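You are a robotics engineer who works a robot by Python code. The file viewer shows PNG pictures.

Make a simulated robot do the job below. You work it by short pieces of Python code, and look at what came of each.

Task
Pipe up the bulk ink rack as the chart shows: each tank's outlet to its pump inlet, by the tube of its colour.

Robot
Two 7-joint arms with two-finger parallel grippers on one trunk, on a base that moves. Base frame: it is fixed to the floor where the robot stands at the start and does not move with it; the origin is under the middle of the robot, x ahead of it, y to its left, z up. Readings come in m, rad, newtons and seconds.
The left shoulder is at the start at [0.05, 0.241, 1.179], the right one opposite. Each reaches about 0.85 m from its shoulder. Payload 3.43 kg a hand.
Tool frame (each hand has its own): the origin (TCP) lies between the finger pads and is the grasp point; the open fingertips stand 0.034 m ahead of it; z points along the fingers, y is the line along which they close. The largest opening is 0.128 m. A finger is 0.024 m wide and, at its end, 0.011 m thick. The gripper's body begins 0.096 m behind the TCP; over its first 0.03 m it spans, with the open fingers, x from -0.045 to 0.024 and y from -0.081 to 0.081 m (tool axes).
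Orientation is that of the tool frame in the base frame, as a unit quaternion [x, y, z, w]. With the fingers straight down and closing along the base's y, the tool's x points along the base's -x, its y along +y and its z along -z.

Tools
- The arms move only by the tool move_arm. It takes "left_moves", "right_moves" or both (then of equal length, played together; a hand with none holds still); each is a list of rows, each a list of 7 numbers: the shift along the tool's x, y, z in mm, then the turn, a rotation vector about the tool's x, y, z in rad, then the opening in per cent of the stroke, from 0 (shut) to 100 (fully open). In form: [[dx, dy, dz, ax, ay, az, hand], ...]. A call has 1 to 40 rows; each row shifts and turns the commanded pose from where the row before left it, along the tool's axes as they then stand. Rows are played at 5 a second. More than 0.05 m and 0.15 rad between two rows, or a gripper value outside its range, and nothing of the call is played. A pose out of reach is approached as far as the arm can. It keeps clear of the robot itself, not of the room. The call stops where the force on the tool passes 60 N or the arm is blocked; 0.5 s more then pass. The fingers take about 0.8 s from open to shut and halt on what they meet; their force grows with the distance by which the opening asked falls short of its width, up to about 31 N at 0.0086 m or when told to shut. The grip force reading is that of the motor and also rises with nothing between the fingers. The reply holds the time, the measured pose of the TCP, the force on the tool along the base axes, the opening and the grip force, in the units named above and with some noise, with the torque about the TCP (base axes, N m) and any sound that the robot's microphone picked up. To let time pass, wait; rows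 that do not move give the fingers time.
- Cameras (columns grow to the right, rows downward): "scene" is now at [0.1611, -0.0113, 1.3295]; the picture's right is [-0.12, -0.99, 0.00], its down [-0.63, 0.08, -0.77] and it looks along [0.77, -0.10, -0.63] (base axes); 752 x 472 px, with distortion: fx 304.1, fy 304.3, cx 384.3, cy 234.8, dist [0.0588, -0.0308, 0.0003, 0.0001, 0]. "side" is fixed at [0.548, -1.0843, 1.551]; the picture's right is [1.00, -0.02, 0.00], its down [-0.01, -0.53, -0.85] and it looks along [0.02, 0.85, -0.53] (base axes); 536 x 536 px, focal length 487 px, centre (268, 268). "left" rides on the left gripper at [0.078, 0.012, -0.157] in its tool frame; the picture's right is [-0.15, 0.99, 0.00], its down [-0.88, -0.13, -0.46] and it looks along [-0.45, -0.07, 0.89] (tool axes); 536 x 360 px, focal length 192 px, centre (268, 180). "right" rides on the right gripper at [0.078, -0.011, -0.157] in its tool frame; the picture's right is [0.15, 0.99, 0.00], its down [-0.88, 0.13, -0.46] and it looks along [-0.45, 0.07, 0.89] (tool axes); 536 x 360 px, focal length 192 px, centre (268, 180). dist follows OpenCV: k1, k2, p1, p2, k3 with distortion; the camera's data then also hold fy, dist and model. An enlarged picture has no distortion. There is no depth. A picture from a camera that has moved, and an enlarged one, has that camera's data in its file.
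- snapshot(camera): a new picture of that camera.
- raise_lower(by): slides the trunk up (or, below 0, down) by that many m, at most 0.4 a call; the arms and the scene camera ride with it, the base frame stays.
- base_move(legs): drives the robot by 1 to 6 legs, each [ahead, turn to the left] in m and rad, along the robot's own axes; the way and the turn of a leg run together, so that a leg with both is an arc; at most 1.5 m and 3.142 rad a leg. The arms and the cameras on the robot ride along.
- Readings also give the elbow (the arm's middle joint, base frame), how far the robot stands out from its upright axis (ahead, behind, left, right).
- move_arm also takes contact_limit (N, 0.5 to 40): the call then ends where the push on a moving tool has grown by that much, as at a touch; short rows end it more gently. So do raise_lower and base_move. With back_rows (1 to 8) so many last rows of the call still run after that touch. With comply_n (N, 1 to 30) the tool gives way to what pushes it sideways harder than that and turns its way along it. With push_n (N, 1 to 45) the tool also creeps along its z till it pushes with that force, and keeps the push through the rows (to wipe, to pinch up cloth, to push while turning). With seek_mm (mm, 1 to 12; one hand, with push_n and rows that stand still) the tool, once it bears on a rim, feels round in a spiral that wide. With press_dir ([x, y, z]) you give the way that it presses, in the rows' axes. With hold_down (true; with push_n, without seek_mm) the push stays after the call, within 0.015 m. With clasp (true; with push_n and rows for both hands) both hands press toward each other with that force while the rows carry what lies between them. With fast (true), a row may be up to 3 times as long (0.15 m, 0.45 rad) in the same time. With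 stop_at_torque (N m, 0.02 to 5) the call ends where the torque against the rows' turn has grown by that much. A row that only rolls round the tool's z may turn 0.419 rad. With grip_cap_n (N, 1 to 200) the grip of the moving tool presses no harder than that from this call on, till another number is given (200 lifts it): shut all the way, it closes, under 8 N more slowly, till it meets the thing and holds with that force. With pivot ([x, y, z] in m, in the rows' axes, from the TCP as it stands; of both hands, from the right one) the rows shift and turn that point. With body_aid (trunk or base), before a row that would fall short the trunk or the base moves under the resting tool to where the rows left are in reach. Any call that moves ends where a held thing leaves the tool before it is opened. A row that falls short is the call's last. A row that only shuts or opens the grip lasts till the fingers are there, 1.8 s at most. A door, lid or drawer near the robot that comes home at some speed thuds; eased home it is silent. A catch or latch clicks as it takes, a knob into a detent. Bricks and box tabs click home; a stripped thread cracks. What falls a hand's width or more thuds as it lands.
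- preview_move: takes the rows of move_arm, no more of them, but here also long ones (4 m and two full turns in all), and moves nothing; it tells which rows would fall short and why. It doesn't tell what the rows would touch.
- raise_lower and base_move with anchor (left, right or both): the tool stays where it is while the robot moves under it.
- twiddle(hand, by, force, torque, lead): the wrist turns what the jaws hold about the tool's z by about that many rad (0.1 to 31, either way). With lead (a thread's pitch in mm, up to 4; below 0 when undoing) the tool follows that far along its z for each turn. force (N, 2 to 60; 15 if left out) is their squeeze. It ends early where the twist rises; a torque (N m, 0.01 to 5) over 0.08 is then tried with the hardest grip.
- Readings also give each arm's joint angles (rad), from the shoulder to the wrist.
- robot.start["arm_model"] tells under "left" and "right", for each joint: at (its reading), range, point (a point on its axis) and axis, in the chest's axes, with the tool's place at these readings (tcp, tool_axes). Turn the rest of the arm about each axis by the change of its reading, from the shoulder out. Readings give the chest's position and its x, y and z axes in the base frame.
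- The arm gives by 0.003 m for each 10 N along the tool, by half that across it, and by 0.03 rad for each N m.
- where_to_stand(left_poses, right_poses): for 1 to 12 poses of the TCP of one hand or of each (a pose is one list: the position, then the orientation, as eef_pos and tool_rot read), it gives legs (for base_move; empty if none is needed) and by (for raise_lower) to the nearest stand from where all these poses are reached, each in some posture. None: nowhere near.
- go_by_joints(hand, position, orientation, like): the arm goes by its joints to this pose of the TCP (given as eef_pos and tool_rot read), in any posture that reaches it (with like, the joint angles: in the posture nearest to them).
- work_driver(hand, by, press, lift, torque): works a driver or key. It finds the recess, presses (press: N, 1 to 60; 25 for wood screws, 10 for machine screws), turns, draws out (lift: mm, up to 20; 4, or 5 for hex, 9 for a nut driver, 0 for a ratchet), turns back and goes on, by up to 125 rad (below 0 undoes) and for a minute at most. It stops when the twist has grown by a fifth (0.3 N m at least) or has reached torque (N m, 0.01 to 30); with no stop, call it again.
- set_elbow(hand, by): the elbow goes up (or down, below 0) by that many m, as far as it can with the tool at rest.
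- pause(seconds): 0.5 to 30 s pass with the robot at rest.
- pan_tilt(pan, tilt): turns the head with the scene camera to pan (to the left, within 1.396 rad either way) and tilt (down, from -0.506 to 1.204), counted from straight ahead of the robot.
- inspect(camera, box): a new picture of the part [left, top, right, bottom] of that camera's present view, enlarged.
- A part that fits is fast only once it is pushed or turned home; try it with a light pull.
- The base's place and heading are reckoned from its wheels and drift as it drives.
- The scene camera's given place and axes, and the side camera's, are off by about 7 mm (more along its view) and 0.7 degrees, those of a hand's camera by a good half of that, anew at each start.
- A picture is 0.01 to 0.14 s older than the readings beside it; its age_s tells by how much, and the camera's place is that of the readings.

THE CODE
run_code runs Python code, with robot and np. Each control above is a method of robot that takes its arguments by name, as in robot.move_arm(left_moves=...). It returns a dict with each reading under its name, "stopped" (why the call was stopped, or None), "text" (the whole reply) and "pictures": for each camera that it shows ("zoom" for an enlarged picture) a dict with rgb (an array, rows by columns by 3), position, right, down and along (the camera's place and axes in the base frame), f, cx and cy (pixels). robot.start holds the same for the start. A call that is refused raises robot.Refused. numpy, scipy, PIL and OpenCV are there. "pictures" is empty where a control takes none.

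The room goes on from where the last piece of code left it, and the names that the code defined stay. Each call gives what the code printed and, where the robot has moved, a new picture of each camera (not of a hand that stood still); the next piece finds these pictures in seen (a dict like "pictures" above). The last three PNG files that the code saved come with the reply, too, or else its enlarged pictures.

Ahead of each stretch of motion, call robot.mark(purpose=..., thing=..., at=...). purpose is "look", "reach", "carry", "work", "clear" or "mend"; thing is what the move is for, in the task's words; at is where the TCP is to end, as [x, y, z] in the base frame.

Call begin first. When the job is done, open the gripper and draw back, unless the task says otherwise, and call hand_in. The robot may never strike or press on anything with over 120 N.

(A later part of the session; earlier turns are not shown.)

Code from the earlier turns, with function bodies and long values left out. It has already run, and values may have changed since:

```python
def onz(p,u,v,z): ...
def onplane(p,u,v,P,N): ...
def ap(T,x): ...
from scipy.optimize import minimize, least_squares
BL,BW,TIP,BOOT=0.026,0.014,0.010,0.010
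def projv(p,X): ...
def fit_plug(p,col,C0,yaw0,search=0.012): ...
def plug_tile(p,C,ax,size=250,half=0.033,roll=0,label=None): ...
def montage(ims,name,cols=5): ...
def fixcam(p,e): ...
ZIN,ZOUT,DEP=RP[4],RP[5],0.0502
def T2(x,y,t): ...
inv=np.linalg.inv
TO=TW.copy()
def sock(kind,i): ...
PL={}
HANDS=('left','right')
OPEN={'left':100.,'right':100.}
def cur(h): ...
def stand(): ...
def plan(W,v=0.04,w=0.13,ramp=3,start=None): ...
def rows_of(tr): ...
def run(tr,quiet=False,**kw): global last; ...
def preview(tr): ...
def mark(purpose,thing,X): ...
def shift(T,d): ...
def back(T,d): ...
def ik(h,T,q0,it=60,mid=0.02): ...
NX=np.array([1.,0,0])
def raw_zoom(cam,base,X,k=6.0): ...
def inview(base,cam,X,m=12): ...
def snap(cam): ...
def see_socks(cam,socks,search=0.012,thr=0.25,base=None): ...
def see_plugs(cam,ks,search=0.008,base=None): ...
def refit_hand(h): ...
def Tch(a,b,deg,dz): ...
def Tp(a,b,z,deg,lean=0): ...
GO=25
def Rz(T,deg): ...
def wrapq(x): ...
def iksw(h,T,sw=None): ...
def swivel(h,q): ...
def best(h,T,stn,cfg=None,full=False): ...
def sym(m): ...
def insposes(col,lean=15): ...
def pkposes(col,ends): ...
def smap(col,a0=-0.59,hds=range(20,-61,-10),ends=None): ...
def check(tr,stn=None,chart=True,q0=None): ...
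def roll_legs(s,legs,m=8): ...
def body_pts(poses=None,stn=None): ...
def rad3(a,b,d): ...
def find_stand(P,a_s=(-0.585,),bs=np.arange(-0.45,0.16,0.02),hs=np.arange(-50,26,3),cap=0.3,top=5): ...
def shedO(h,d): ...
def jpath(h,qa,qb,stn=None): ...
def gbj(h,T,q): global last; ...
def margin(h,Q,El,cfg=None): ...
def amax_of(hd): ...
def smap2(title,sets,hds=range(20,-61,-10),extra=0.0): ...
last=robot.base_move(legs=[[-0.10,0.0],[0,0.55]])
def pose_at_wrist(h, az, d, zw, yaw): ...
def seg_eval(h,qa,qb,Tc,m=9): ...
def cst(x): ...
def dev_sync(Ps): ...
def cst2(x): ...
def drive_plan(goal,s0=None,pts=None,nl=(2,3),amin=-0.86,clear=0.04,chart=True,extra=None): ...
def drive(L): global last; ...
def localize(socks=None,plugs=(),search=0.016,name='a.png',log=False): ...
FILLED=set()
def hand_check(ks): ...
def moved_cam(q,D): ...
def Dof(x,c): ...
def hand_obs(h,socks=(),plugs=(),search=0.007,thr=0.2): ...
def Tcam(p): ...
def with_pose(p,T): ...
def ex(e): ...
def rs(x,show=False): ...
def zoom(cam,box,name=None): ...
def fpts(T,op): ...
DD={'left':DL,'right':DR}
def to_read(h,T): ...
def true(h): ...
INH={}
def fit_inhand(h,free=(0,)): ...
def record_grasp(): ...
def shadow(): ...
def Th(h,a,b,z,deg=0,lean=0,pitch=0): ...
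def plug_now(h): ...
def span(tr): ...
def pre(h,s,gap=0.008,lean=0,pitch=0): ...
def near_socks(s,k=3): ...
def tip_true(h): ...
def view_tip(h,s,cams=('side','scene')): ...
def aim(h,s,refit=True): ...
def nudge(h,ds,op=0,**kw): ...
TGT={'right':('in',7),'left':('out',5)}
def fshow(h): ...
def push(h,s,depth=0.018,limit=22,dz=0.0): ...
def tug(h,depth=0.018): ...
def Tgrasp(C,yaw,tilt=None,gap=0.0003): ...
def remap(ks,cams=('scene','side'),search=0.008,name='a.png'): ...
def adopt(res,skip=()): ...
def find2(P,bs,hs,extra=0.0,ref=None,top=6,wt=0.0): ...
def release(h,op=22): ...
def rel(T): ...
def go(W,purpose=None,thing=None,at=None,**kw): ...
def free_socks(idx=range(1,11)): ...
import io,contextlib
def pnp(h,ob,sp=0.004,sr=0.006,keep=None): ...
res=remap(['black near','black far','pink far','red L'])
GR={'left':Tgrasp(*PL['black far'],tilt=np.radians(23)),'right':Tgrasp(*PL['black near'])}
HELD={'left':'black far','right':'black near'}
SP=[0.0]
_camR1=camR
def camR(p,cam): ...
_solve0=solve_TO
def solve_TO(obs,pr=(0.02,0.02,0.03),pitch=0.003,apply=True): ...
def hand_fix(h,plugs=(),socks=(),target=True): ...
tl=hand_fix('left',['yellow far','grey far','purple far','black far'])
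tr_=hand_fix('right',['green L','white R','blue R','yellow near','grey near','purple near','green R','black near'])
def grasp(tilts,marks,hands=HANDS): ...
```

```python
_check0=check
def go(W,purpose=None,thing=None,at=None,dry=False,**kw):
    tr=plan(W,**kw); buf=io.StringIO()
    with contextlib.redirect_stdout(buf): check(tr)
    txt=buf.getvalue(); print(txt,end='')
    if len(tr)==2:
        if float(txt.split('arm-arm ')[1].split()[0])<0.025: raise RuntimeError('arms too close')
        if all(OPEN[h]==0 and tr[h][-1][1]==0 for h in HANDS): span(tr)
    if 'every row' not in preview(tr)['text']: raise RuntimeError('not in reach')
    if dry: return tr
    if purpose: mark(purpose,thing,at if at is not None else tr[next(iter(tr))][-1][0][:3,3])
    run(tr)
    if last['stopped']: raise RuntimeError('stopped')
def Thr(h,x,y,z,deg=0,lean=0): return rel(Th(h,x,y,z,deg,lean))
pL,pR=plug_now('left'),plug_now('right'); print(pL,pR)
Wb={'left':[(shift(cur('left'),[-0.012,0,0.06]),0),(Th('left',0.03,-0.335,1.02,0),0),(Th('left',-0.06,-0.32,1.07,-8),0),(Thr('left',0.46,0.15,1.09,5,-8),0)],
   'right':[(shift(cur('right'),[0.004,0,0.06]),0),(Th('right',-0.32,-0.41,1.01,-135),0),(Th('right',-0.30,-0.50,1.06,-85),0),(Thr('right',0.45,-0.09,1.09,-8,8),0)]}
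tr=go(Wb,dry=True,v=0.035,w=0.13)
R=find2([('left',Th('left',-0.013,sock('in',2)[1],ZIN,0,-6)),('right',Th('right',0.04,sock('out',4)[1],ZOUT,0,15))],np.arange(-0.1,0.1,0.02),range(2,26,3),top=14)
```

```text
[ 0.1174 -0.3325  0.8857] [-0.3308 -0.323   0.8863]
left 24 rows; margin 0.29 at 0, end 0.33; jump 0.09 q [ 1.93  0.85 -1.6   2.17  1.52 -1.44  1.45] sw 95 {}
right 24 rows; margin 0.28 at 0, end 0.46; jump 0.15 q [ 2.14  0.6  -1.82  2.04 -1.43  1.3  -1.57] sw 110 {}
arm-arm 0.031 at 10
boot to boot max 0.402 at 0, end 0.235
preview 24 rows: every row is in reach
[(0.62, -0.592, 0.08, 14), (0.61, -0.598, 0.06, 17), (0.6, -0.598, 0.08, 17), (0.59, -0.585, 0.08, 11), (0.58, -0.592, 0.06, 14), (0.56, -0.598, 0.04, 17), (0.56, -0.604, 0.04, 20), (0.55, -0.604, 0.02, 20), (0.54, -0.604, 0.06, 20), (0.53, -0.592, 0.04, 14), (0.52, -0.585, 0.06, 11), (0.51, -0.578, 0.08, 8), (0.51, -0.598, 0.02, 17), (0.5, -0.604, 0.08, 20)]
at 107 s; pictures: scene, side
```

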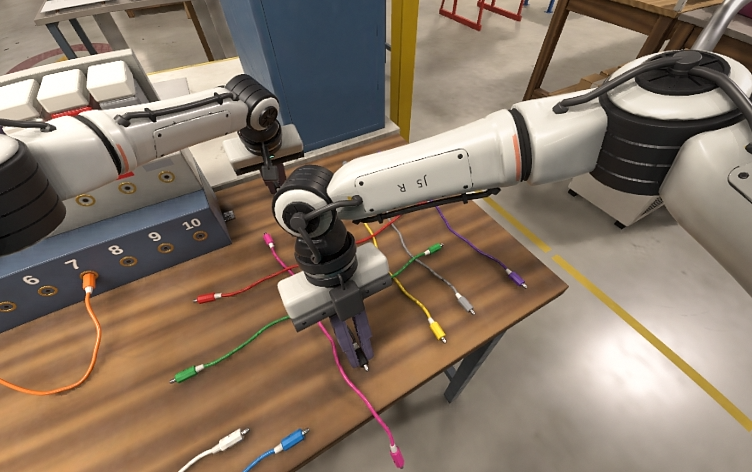

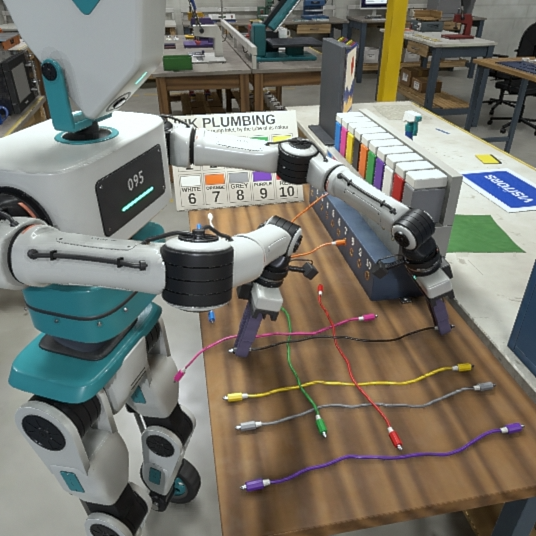

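```python
Wb['right'][1]=(Th('right',-0.33,-0.425,1.01,-135),0); Wb['left'][1]=(Th('left',0.045,-0.335,1.02,0),0)
go(Wb,'carry','black tube',sock('in',2)-[0.04,0,-0.03],v=0.035,w=0.13)
S4=rad3(-0.599,-0.03,17); print([round(best(h,T,S4),2) for h,T in [('left',Th('left',-0.013,sock('in',2)[1],ZIN,0,-6)),('right',Th('right',0.04,sock('out',4)[1],ZOUT,0,15))]])
L=drive_plan(S4)
```

```text
left 24 rows; margin 0.29 at 0, end 0.33; jump 0.08 q [ 1.93  0.85 -1.6   2.17  1.52 -1.44  1.45] sw 95 {}
right 24 rows; margin 0.28 at 0, end 0.46; jump 0.15 q [ 2.14  0.6  -1.82  2.04 -1.43  1.3  -1.57] sw 110 {}
arm-arm 0.042 at 15
boot to boot max 0.402 at 0, end 0.235
preview 24 rows: every row is in reach
t 112.2 stopped: None stand [ -0.6165  -0.2034 -28.0892] chest z 1.2309
  left [-0.1546 -0.2757  1.121 ] F [-0.0653  0.2139  0.3   ] M [-0.0065  0.0214  0.02  ] open 0.0127 grip 31.4 q [ 1.83  0.84 -1.48  2.16  1.5  -1.52  1.45] elbow [-0.169  0.079  1.289]
  right [-0.2743 -0.4894  1.1202] F [ 0.4777  0.4264 -0.2   ] M [-0.0264 -0.0361 -0.02  ] open 0.0125 grip 31.0 q [ 1.91  0.61 -1.55  2.03 -1.54  1.51 -1.56] elbow [-0.541 -0.701  1.315]
[np.float64(0.6), np.float64(0.36)]
legs [[-0.248, 0.07], [0.001, 0.65], [0.248, 0.066]] cost 5.5 clear 0.104 a -0.84 -0.599 b -0.2 -0.03 hd [-28.  17.]
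at 112 s; pictures: scene, right, left, side
```

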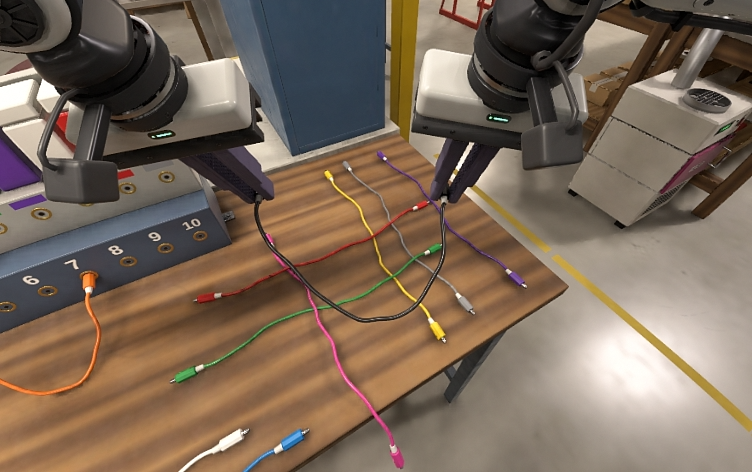

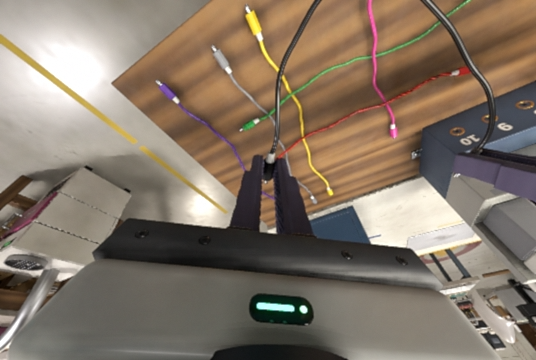

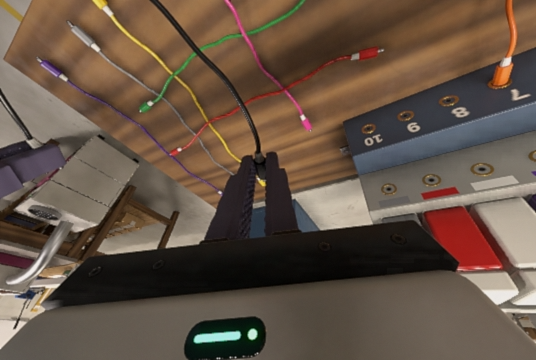

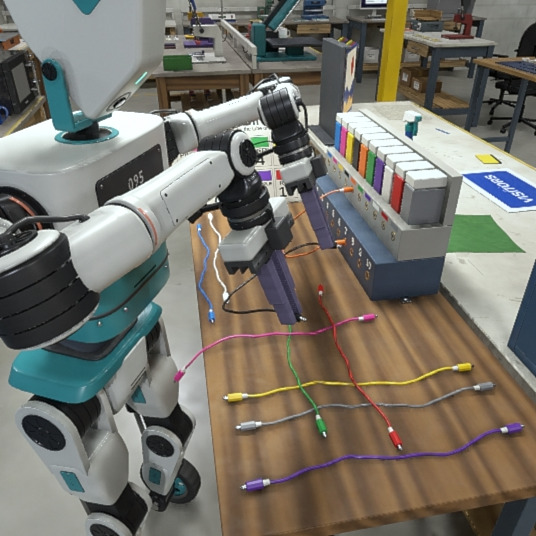

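```python
def stage(h,s,lean,other,gap=0.008,over=(0.045,0,0.03),pitch=0):
    o='right' if h=='left' else 'left'; P1=shift(pre(h,s,gap+over[0],lean,pitch),[0,over[1],over[2]]); P2=pre(h,s,gap,lean,pitch)
    W={h:[(P1,0),(P2,0)]}
    if other is not None: W[o]=other
    go(W,'carry',HELD[h].split()[0]+' tube plug to '+('inlet %d'%s[1] if s[0]=='in' else 'its tank outlet'),P2[:3,3],v=0.032)
    return aim(h,s,False)
if drive(L):
    localize(free_socks(),['white R','blue R','white L','green L'],name=None)
    stage('left',('in',2),-5,[(Th('right',-0.09,0.04,1.085,4,12),0),(Th('right',-0.06,0.05,1.075,0,14),0)])
```

```text
t 117.5 stopped: None stand [-0.6035 -0.0229 17.6903] chest z 1.23
  left [-0.2311  0.2585  1.1202] F [0.7735 0.3765 0.1   ] M [0.0132 0.0181 0.02  ] open 0.0127 grip 31.8 
  right [-0.1599  0.0239  1.1199] F [0.0832 0.493  0.    ] M [-0.0082  0.0115  0.    ] open 0.0125 grip 31.4 
rack shift mm [-1.1  8.9] deg 0.43 pitch 0.0004 n 17 max res 0.5 dropped []
stand [-0.6027 -0.0272 17.2568]
left 10 rows; margin 0.33 at 0, end 0.65; jump 0.15 q [ 1.47  0.54 -1.59  1.38  1.35 -1.1   0.59] sw 90 {'base': (0.03, 10, 154), 'chart': (0.046, 7, 7)}
right 10 rows; margin 0.47 at 0, end 0.62; jump 0.05 q [ 1.82  0.57 -1.59  1.76 -1.64  1.38 -1.59] sw 95 {}
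arm-arm 0.128 at 0
boot to boot max 0.275 at 8, end 0.274
preview 10 rows: every row is in reach
t 120.0 stopped: None stand [-0.6022 -0.0271 17.2568] chest z 1.2318
  left [-0.0471  0.2851  0.9571] F [-0.0348 -0.197  -0.3   ] M [-0.0313 -0.0046  0.    ] open 0.0127 grip 31.1 q [ 1.46  0.54 -1.59  1.36  1.35 -1.08  0.59] elbow [-0.407  0.436  1.202]
  right [-0.0736  0.0435  1.1037] F [0.5098 0.0115 0.    ] M [-0.0035 -0.0197  0.    ] open 0.0125 grip 31.4 q [ 1.8   0.57 -1.58  1.76 -1.66  1.39 -1.58] elbow [-0.187 -0.307  1.294]
left true minus read: mm [ 0.7 -1.1 -0.8] +- [0.7 0.4 0.6] mrad [-1.  0. -1.] used ['in1', 'in3', 'in4', 'in5'] max res 0.3 dropped []
left tip minus socket mm [-5.6  1.5 -1.4] axis [1.    0.006 0.004]
at 120 s; pictures: scene, right, left, side, a.png
```

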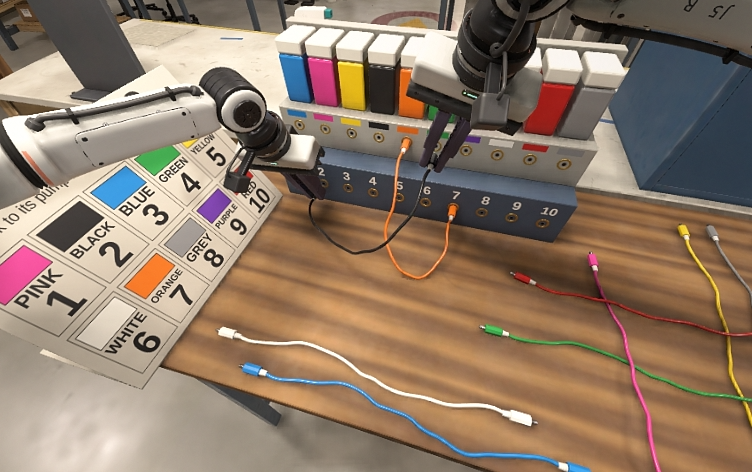

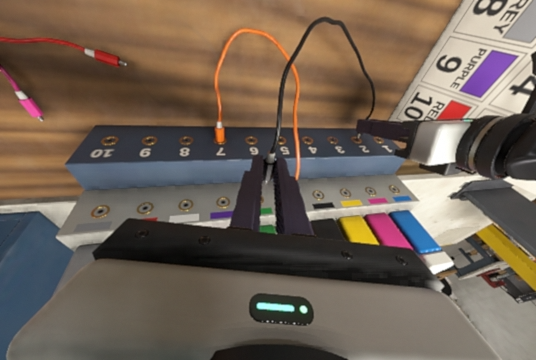

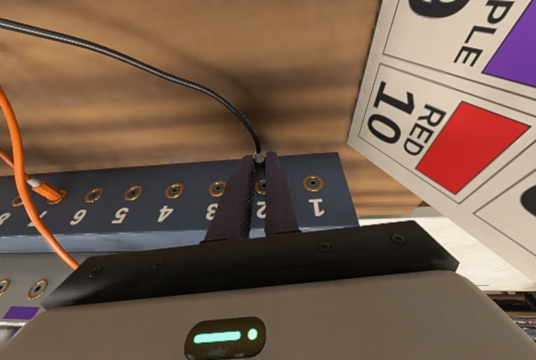

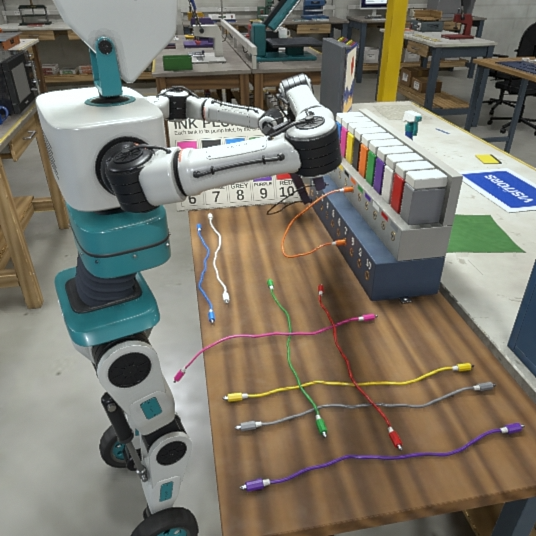

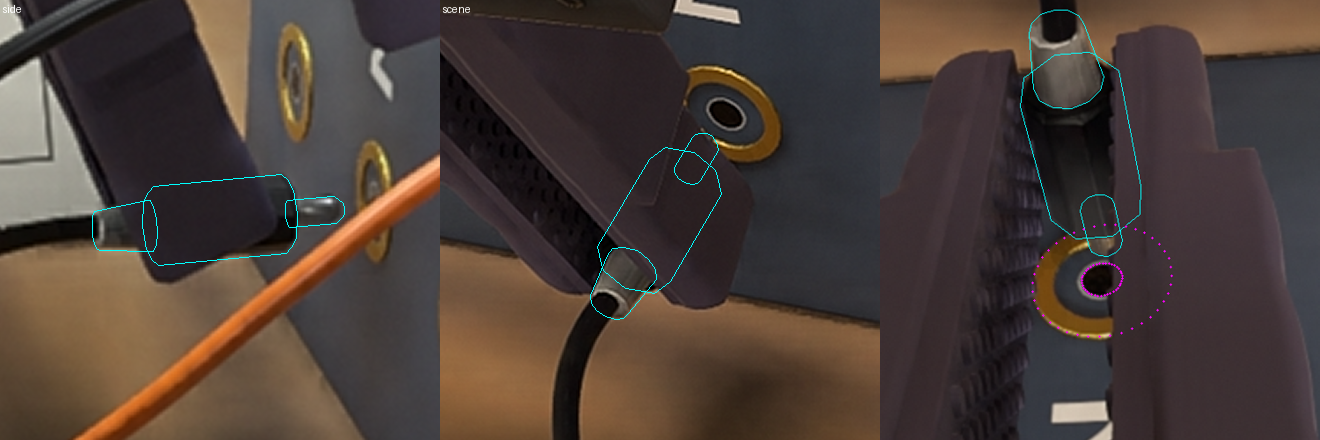

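```python
def seat(h,s,**kw):
    ok=push(h,s,**kw) and tug(h,kw.get('depth',0.018))
    if not ok: aim(h,s,False); raise RuntimeError('not latched')
    FILLED.add(s); release(h)
seat('left',('in',2)); T=cur('left')
stage('right',('out',4),14,[(back(T,0.10),22),(Tp(-0.22,0.30,1.08,15,0),GO)],over=(0.03,-0.005,0.035))
```

```text
t 122.0 None F [-16.2   1.4   3.2] tip [ 9.3 -1.3 -0.6] heard: snap
t 122.7 None F [ 4.8  2.8 -0.9] tip [ 8.5 -1.   0.8] heard: None
right 12 rows; margin 0.40 at 12, end 0.40; jump 0.15 q [ 1.69  0.13 -1.62  1.06 -1.68  1.27 -1.84] sw 95 {'upper': (0.027, 12, 154), 'tanks': (0.038, 12, 154)}
left 12 rows; margin 0.41 at 12, end 0.41; jump 0.11 q [ 1.83  0.89 -1.51  2.06  1.55 -1.59  1.13] sw 90 {'base': (0.014, 0, 158)}
arm-arm 0.047 at 5
preview 12 rows: every row is in reach
t 126.4 stopped: None stand [-0.605  -0.0293 17.2568] chest z 1.2301
  left [-0.2349  0.296   1.1108] F [ 0.1389 -0.9385  0.3   ] M [-0.0579 -0.0405  0.01  ] open 0.0316 grip 0.1 q [ 1.83  0.9  -1.52  2.08  1.55 -1.58  1.13] elbow [-0.507  0.498  1.284]
  right [0.0037 0.1603 1.0598] F [-0.5619 -0.3069 -0.2   ] M [-0.0394  0.007  -0.01  ] open 0.0125 grip 31.5 q [ 1.69  0.13 -1.62  1.07 -1.68  1.27 -1.83] elbow [-0.184 -0.169  1.268]
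right true minus read: mm [ 2.2 -0.2 -0.9] +- [0.3 0.3 0.2] mrad [-2.  2.  2.] used ['out1', 'out2', 'out3', 'out6', 'out7', 'in1', 'in3', 'in4', 'in6'] max res 0.3 dropped []
right tip minus socket mm [-7.7 -0.7  1.3] axis [ 1.  0. -0.]
at 126 s; pictures: scene, right, left, side, a.png
```

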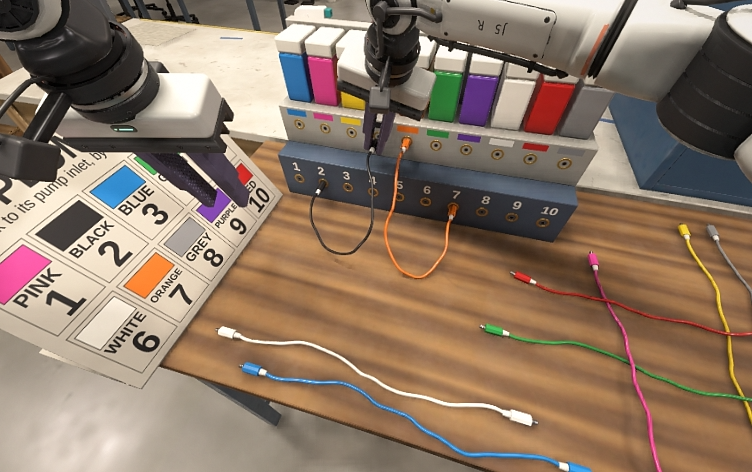

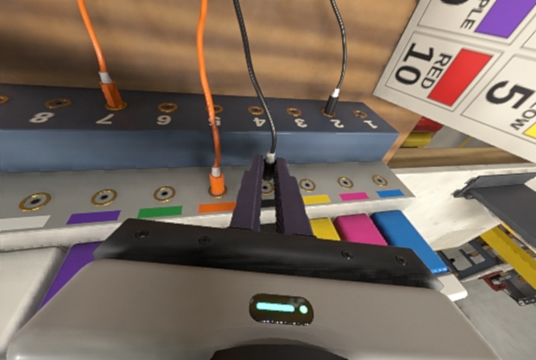

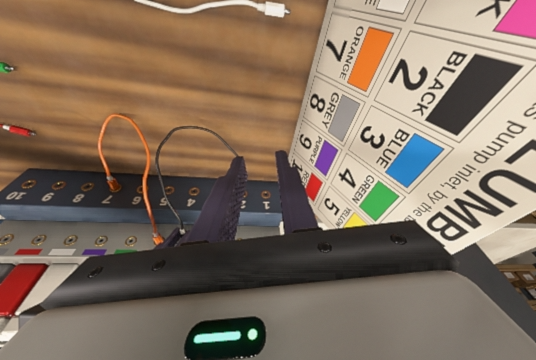

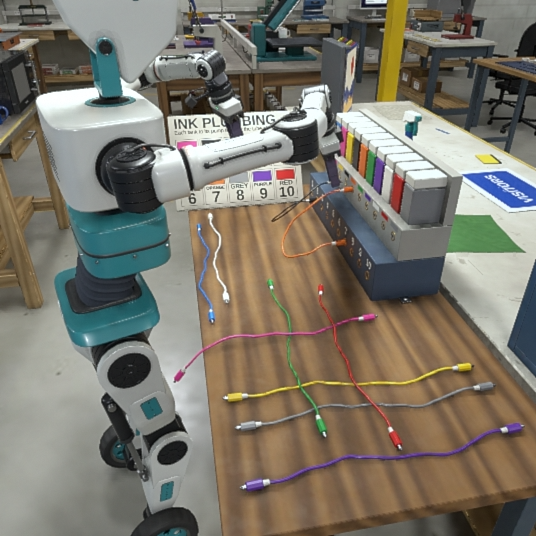

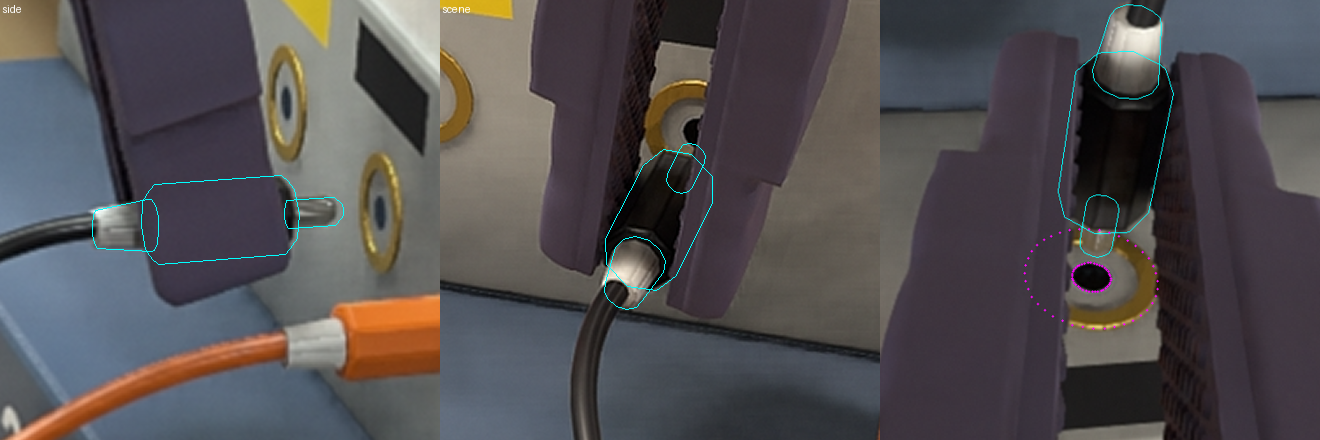

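```python
seat('right',('out',4))
for k in('black near','black far'): PL.pop(k,None)
cD=camR(seen['side'],'side'); PINK=onplane(cD,176,380,[0,-0.315,0],np.array([0,1.,0])); print('pink tip',PINK)
def pinkd(s):
    p=ap(inv(T2(*s)),PINK); d=np.maximum(np.abs(p[:2])-[0.11,0.19],0); return np.linalg.norm(d)
GR={'left':Tgrasp(*PL['red L']),'right':Tgrasp(*PL['red R'])}; print(PL['red L'],PL['red R'])
P=[(h,shift(GR[h],[0,0,z])) for h in HANDS for z in (0,0.06)]+insposes('red',16)
R=find2(P,np.arange(-0.3,0.0,0.02),range(-25,20,3),top=5)
print([(r,round(pinkd(rad3(*r[1:])),3)) for r in R if pinkd(rad3(*r[1:]))>0.025][:8])
R=find2(P,np.arange(-0.3,0.0,0.02),range(-25,20,3),extra=0.03,top=5)
print([(r,round(pinkd(rad3(*r[1:])),3)) for r in R if pinkd(rad3(*r[1:]))>0.025][:8])
```

```text
t 128.4 None F [-9.2 -4.6 -0.4] tip [12.9  0.1 -1.2] heard: snap
t 129.1 None F [-0.7 -0.4  0.3] tip [12.9 -0.  -1.1] heard: None
pink tip [-0.4612 -0.315   0.8181]
(array([-0.1052, -0.1442,  0.886 ]), np.float64(1.3036934038659709)) (array([-0.103 , -0.5919,  0.886 ]), np.float64(-1.5404218107030836))
[(0.42, -0.57, -0.26, 5), (0.42, -0.57, -0.28, 5), (0.42, -0.578, -0.3, 8), (0.4, -0.578, -0.28, 8), (0.39, -0.585, -0.3, 11)]
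[((0.27, -0.576, -0.12, -7), np.float64(0.028)), ((0.27, -0.576, -0.14, -7), np.float64(0.025)), ((0.27, -0.583, -0.1, -10), np.float64(0.047)), ((0.26, -0.583, -0.12, -10), np.float64(0.044)), ((0.26, -0.583, -0.14, -10), np.float64(0.04)), ((0.26, -0.583, -0.16, -10), np.float64(0.037)), ((0.26, -0.583, -0.2, -10), np.float64(0.03)), ((0.26, -0.59, -0.08, -13), np.float64(0.069))]
[(0.42, -0.608, -0.3, 8), (0.41, -0.6, -0.22, -1), (0.41, -0.6, -0.28, 5), (0.4, -0.6, -0.24, 2), (0.39, -0.6, -0.26, 5)]
[((0.42, -0.608, -0.3, 8), np.float64(0.033)), ((0.41, -0.6, -0.22, -1), np.float64(0.03)), ((0.41, -0.6, -0.28, 5), np.float64(0.025)), ((0.4, -0.6, -0.24, 2), np.float64(0.026)), ((0.39, -0.6, -0.26, 2), np.float64(0.027)), ((0.37, -0.6, -0.18, -4), np.float64(0.038)), ((0.37, -0.6, -0.2, -4), np.float64(0.036)), ((0.37, -0.6, -0.24, -1), np.float64(0.03))]
at 130 s; pictures: scene, right, side
```

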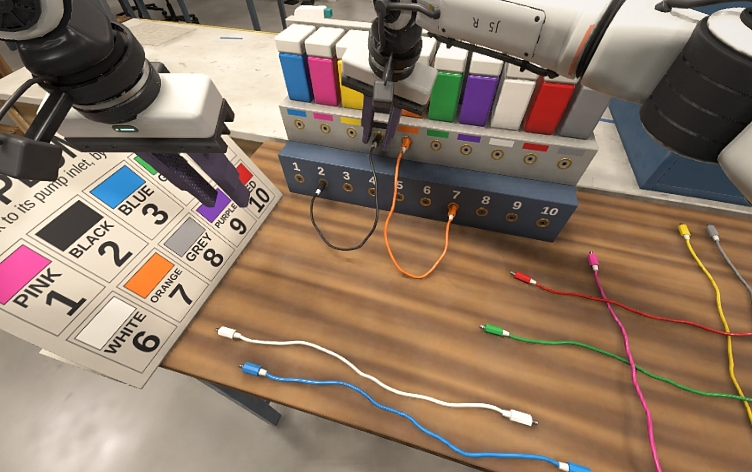

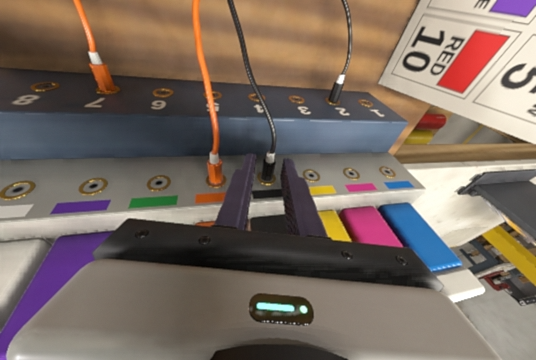

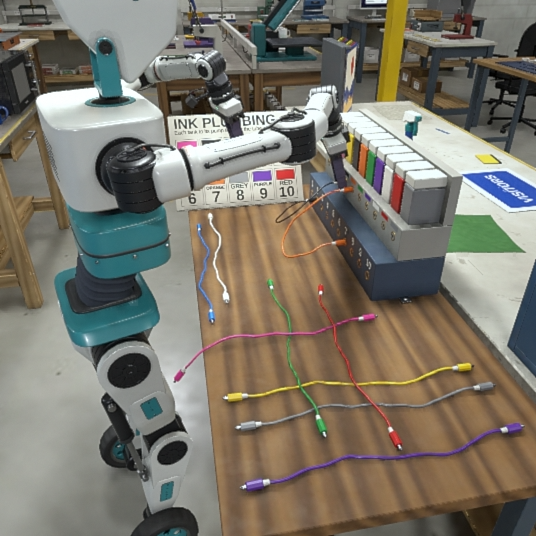

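```python
def seated_view(ss,cams=('side','scene'),name='a.png',size=330):
    ims=[]
    for cam in cams:
        base=snap(cam)
        for s in ss:
            X=sock(*s)
            if not inview(base,cam,X): continue
            p=camR(raw_zoom(cam,base,X-[0.013,0,0]),cam); ims.append(plug_tile(p,X-[BL/2,0,0],NX,size,0.035,label=f'{cam} {s[0]}{s[1]}'))
    montage(ims,name,min(5,len(ss)))
localize(free_socks(range(5,11)),['white R','white L','green L'],0.008,None)
ob,_=hand_obs('right',near_socks(('out',4)),search=0.006,thr=0.3); DD['right']=pnp('right',ob); print((tip_true('right')-sock('out',4))*1e3)
seated_view([('out',4),('out',5),('in',2),('in',7)])
```

```text
rack shift mm [-0.6 -0. ] deg 0.00 pitch -0.0005 n 13 max res 0.3 dropped []
stand [-0.6044 -0.0294 17.2521]
right true minus read: mm [-0.4 -0.  -0.1] +- [0.3 0.3 0.2] mrad [-1.  0.  2.] used ['out1', 'out2', 'out3', 'out6', 'out7', 'in1', 'in3', 'in6'] max res 0.2 dropped []
[10.8491  0.086  -0.2115]
at 130 s; pictures: a.png
```

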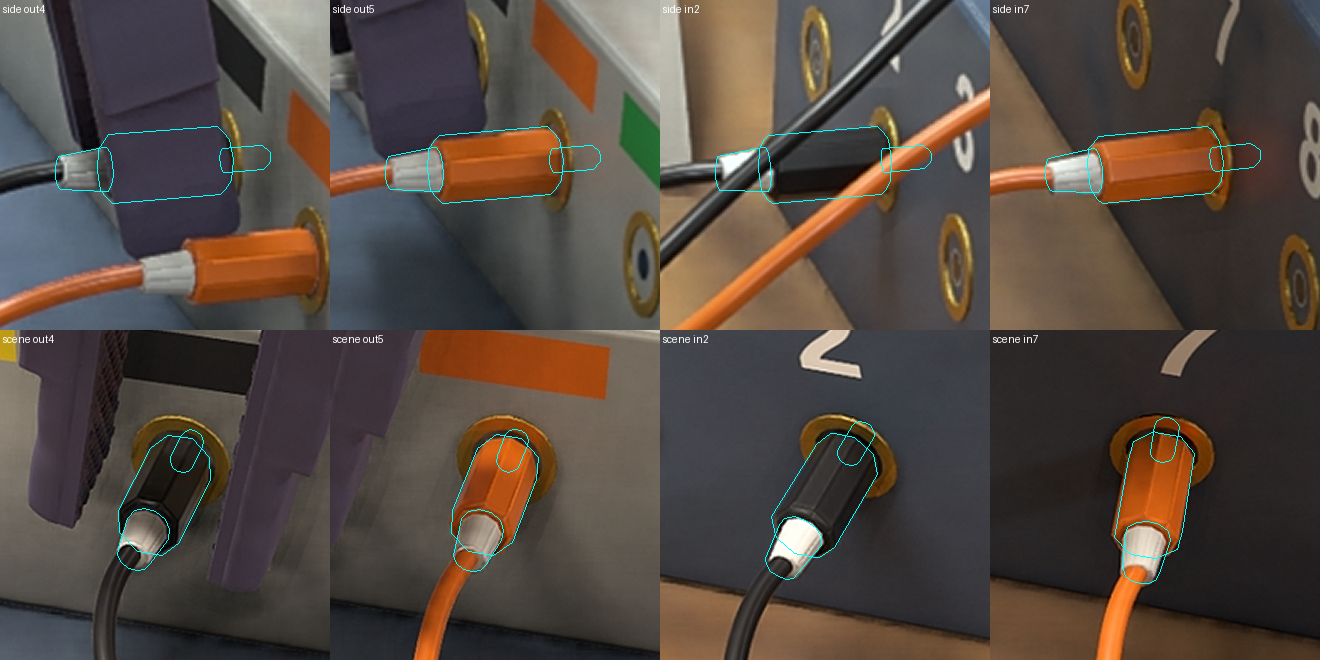

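```python
def tug(h,depth=0.018):
    F=inv(TO)[:3,:3]@last[h+'_ft_force']; d=0.35*(depth-(tip_true(h)-sock(*TGT[h]))[0])+0.65*(-F[0]*0.00054)+0.0022
    nudge(h,[[-d*0.55,0,0],[-d,0,0],[-d,0,0]]); fshow(h); F=inv(TO)[:3,:3]@last[h+'_ft_force']
    return (tip_true(h)-sock(*TGT[h]))[0]>0.0075 or (F[0]>1.5 and (tip_true(h)-sock(*TGT[h]))[0]>0.006)
T=cur('right'); HELD={'left':'red L','right':'red R'}
go({'right':[(back(T,0.06),22),(rel(Tp(0.47,-0.15,1.09,-45)),GO),(rel(Tp(0.39,-0.34,1.03,-76)),GO)],
    'left':[(cur('left'),GO),(rel(Tp(0.44,0.18,1.08,35)),GO),(rel(Tp(0.43,0.10,1.07,72)),GO)]},'reach','red tube',GR['left'][:3,3],v=0.04)
S5=rad3(-0.597,-0.13,-9); print([round(best(h,T,S5),2) for h,T in P],pinkd(S5)); L=drive_plan(S5); print(min(pinkd(s) for s in roll_legs(stand(),L)))
if drive(L): localize(free_socks(range(3,11)),['white R','blue R','yellow near','green L','green R'],name=None)
```

```text
right 15 rows; margin 0.29 at 10, end 0.34; jump 0.18 q [ 2.22  1.04 -2.13  2.16 -1.52  1.64 -0.79] sw 105 {'base': (0.047, 0, 174), 'upper': (0.008, 0, 166), 'tanks': (0.019, 0, 166)}
left 15 rows; margin 0.29 at 13, end 0.33; jump 0.16 q [ 2.06  0.26 -1.83  1.72  1.87 -1.67  2.61] sw 115 {}
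arm-arm 0.084 at 11
preview 15 rows: every row is in reach
t 133.4 stopped: None stand [-0.6044 -0.0294 17.2521] chest z 1.2288
  left [-0.2228  0.18    1.0997] F [-0.388   0.6778 -0.8   ] M [-0.0261  0.0249  0.    ] open 0.0316 grip 0.0 q [ 1.98  0.27 -1.73  1.7   1.81 -1.76  2.63] elbow [-0.377  0.363  1.345]
  right [-0.1374 -0.2273  1.063 ] F [0.4809 0.4228 0.2   ] M [-0.0133 -0.018  -0.03  ] open 0.0327 grip 0.1 q [ 1.91  1.1  -1.75  2.16 -1.6   1.81 -0.8 ] elbow [-0.258 -0.452  1.278]
[np.float64(0.31), np.float64(0.32), np.float64(0.6), np.float64(0.52), np.float64(0.69), np.float64(0.48)] 0.053080157521326096
legs [[-0.203, 0.043], [0.0, -0.545], [0.203, 0.043]] cost 4.9 clear 0.124 a -0.8 -0.597 b -0.13 -0.03 hd [-11.  20.]
0.05308020712039695
t 138.1 stopped: None stand [-0.5971 -0.1304 -9.7344] chest z 1.2294
  left [-0.1645 -0.1219  1.1   ] F [-0.6778 -0.388  -0.4   ] M [-0.0017 -0.0098  0.03  ] open 0.0316 grip 0.1 
  right [-0.2733 -0.5238  1.0625] F [-0.0348 -0.1969 -0.2   ] M [-0.0098  0.0017  0.03  ] open 0.0327 grip 0.1 
rack shift mm [ 2.9 -3. ] deg -0.29 pitch 0.0027 n 13 max res 0.6 dropped []
stand [-0.5994 -0.1304 -9.4454]
at 138 s; pictures: scene, right, left, side, 774_zoom.png, 775_zoom.png, 776_zoom.png
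```

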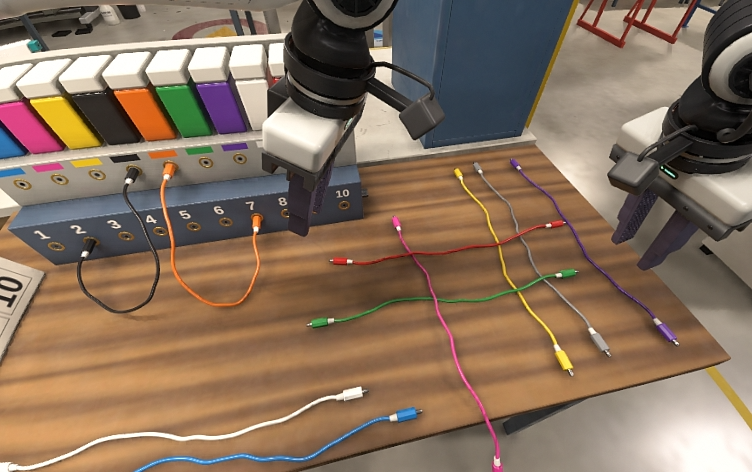

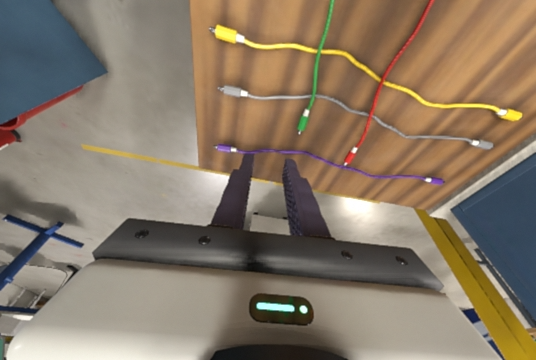

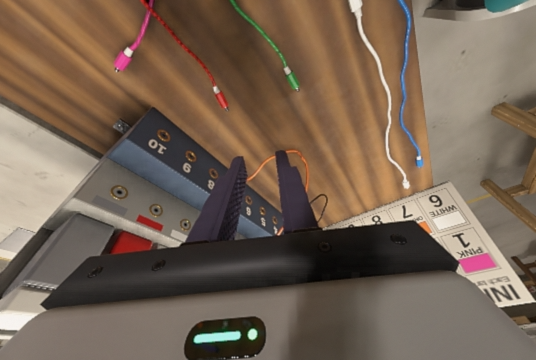

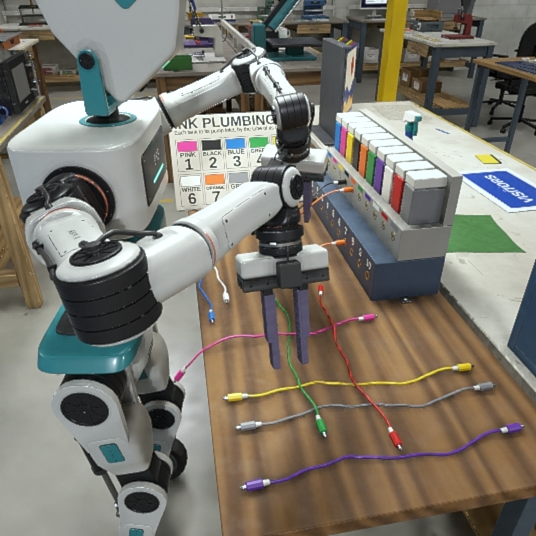

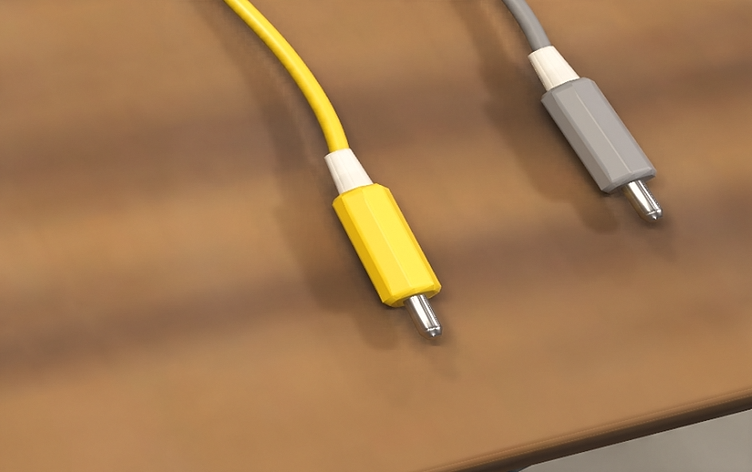

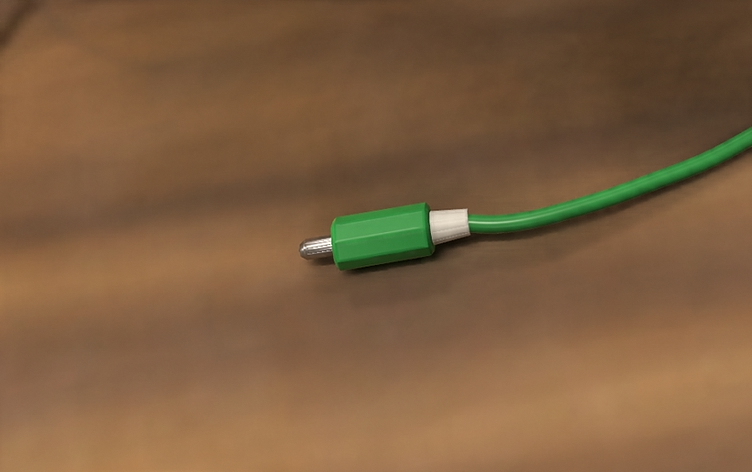

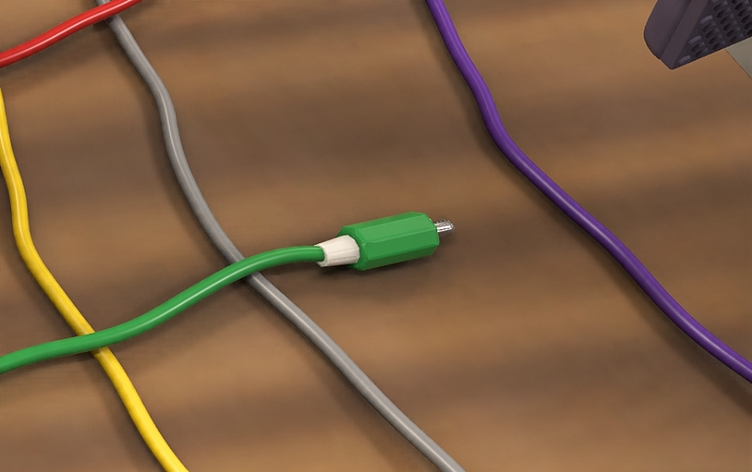

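```python
def hover(tilts,ops=None,pre_=None,v=0.035):
    ops=ops or {h:GO for h in HANDS}; W={}
    for h in HANDS:
        GR[h]=Tgrasp(*PL[HELD[h]],tilt=np.radians(tilts[h])); W[h]=([(pre_[h],ops[h])] if pre_ else [])+[(shift(GR[h],[0,0,0.06]),ops[h]),(shift(GR[h],[0,0,0.025]),ops[h])]
    go(W,'reach',HELD['left'].split()[0]+' tube',GR['left'][:3,3],v=v)
def fix_both(marks):
    t={h:hand_fix(h,marks[h][0]+[HELD[h]],marks[h][1]) for h in HANDS}; montage([t['left'][0],t['right'][0]],'a.png')
res=remap(['red L','red R','green L','green R','pink far'],search=0.004,name='b.png'); adopt(res,[(k,'side') for k in res if k in('red L','green L','green R')])
TI={'left':18,'right':18}; MK={'left':(['green L','white R'],[('in',8),('in',9),('in',10)]),'right':(['green R','purple near','purple far','grey near','grey far'],[])}
hover(TI); fix_both(MK)
```

```text
red L [('scene', [0.9, 0.4], np.float64(-0.0)), ('side', [0.7, -0.2], np.float64(-0.2))]
red R [('scene', [0.6, -0.1], np.float64(-0.1)), ('side', [0.5, 0.1], np.float64(-0.3))]
green L [('scene', [-0.1, 0.1], np.float64(0.5)), ('side', [-3.0, 73.9], np.float64(-8.7))]
green R [('scene', [-0.0, -0.1], np.float64(-0.0)), ('side', [0.2, -0.1], np.float64(0.1))]
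pink far [('scene', [-0.1, 0.6], np.float64(2.0)), ('side', [-0.3, -0.2], np.float64(0.1))]
left 10 rows; margin 0.31 at 10, end 0.31; jump 0.06 q [ 1.72  0.05 -2.01  1.33  1.7  -1.48  2.69] sw 115 {}
right 10 rows; margin 0.34 at 0, end 0.56; jump 0.14 q [ 1.64  0.72 -1.9   1.33 -1.74  1.44 -1.12] sw 105 {}
arm-arm 0.108 at 3
preview 10 rows: every row is in reach
t 140.5 stopped: None stand [-0.6003 -0.13   -9.5027] chest z 1.2221
  left [-0.1064 -0.1565  0.9399] F [ 0.4281  0.1295 -0.1   ] M [-0.0115 -0.0082 -0.01  ] open 0.0316 grip 0.0 q [ 1.71  0.07 -1.96  1.32  1.66 -1.52  2.69] elbow [-0.202  0.05   1.259]
  right [-0.1043 -0.5765  0.9412] F [-0.5435 -0.2112 -0.3   ] M [-0.0363 -0.0344 -0.02  ] open 0.0327 grip 0.0 q [ 1.66  0.72 -1.89  1.34 -1.73  1.45 -1.12] elbow [-0.383 -0.606  1.235]
left true minus read: mm [ 2.3 -1.2  0.1] +- [0.5 0.3 0.4] mrad [ 0. -1. -2.] used ['in10', 'green L', 'white R', 'red L'] max res 1.0 dropped []
   red L seen minus map mm [-0.2 -0.1  0. ] deg -0.3
right true minus read: mm [ 2.7 -1.8 -0.6] +- [0.4 0.3 0.2] mrad [ 1. -1.  1.] used ['green R', 'purple near', 'purple far', 'grey far', 'red R'] max res 1.1 dropped []
   red R seen minus map mm [-0.2  0.   0. ] deg 0.5
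at 140 s; pictures: scene, right, left, side, b.png, a.png
```

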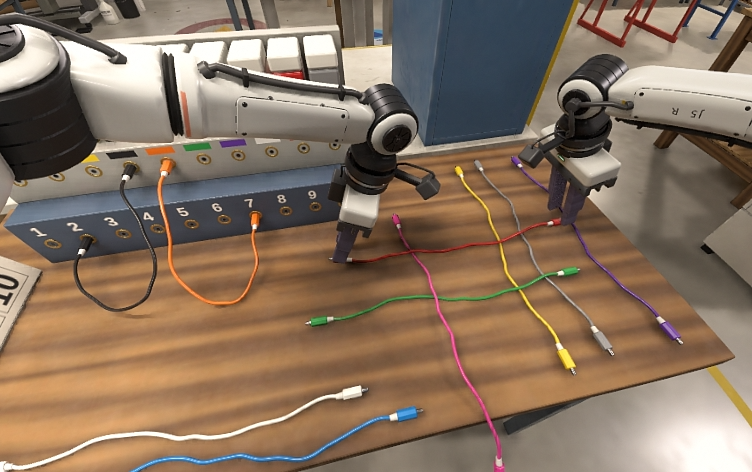

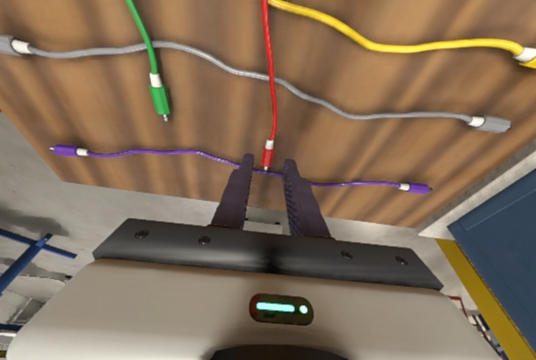

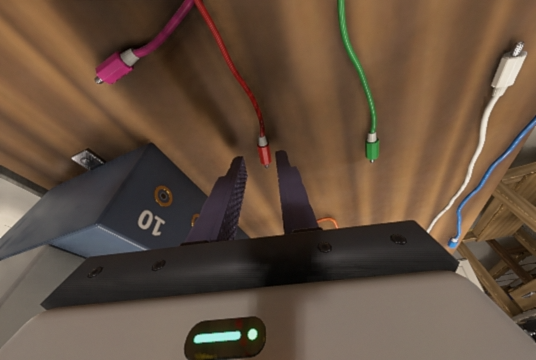

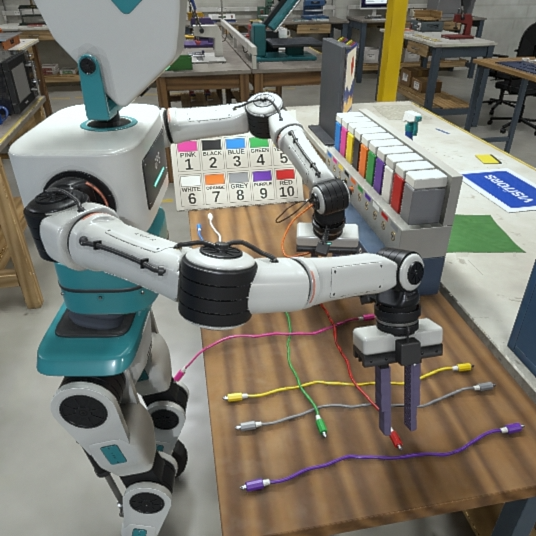

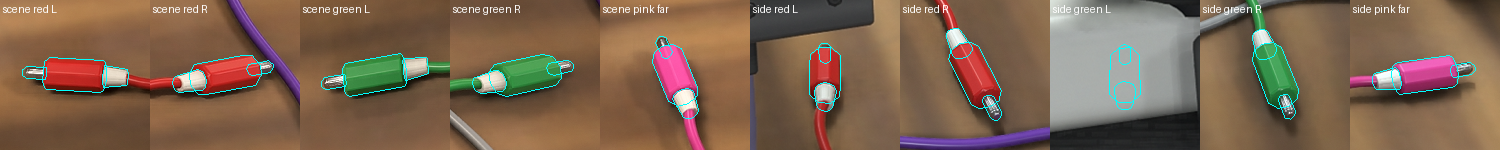

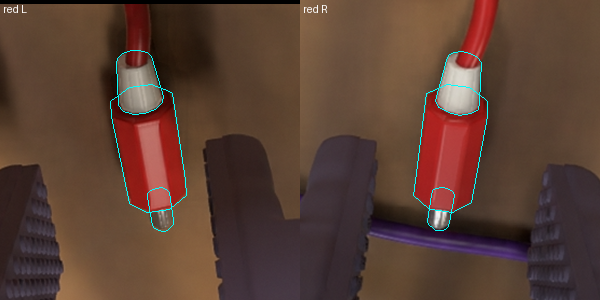

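```python
cs=camR(seen['scene'],'scene')
for z in (0.9,0.93,0.96): print('orange apex at z',z,onz(cs,222,305,z),'black',onz(cs,118,310,z))
print(onplane(cD,282,243,[0,0.06,0],np.array([0,1.,0])),onplane(cD,296,259,[0,0.01,0],np.array([0,1.,0])))
grasp(TI,MK)
```

```text
orange apex at z 0.9 [-0.1652  0.0508  0.9   ] black [-0.1395  0.2071  0.9   ]
orange apex at z 0.93 [-0.184   0.0371  0.93  ] black [-0.1601  0.1831  0.93  ]
orange apex at z 0.96 [-0.2029  0.0235  0.96  ] black [-0.1806  0.1591  0.96  ]
[-0.1575  0.06    0.9099] [-0.1295  0.01    0.8851]
left true minus read: mm [ 2.4 -1.1 -0.7] +- [0.6 0.3 0.3] mrad [-0. -1.  0.] used ['in10', 'green L'] max res 0.1 dropped []
   plug seen minus map [-0.3 -0.   0. ]
   left wanted minus true mm [ 0.   0.4 -0.3]
right true minus read: mm [3.1 0.  0.5] +- [0.4 0.3 0.2] mrad [-1.  1. -1.] used ['green R', 'purple near', 'purple far', 'grey far'] max res 1.0 dropped []
   plug seen minus map [-0.3 -0.   0. ]
   right wanted minus true mm [-0.7 -0.6 -0.4]
left true minus read: mm [ 2.9 -1.1 -0.7] +- [0.6 0.3 0.3] mrad [ 0.  1. -2.] used ['in9', 'in10', 'green L'] max res 0.2 dropped []
left in hand: along 0.1 side 0.0 up 0.0 mm, yaw 0.0 pitch 0.0 deg C [-4.3  0.  33.5]
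   left opening 0.013 grip 31.7 F [-0.1, 0.0, 0.9] INH [-4.2  0.  33.4] front margin mm 5.4
right true minus read: mm [ 2.5  0.3 -1. ] +- [0.4 0.2 0.2] mrad [-1.  1. -1.] used ['green R', 'purple near', 'purple far', 'grey far'] max res 0.9 dropped []
right in hand: along -0.1 side 0.0 up 0.0 mm, yaw 0.0 pitch 0.0 deg C [-4.3  0.  33.1]
   right opening 0.0128 grip 30.6 F [-1.7, 0.7, 2.4] INH [-4.4  0.  33.2] front margin mm 5.5
at 143 s; pictures: scene, right, left, side, a.png
```

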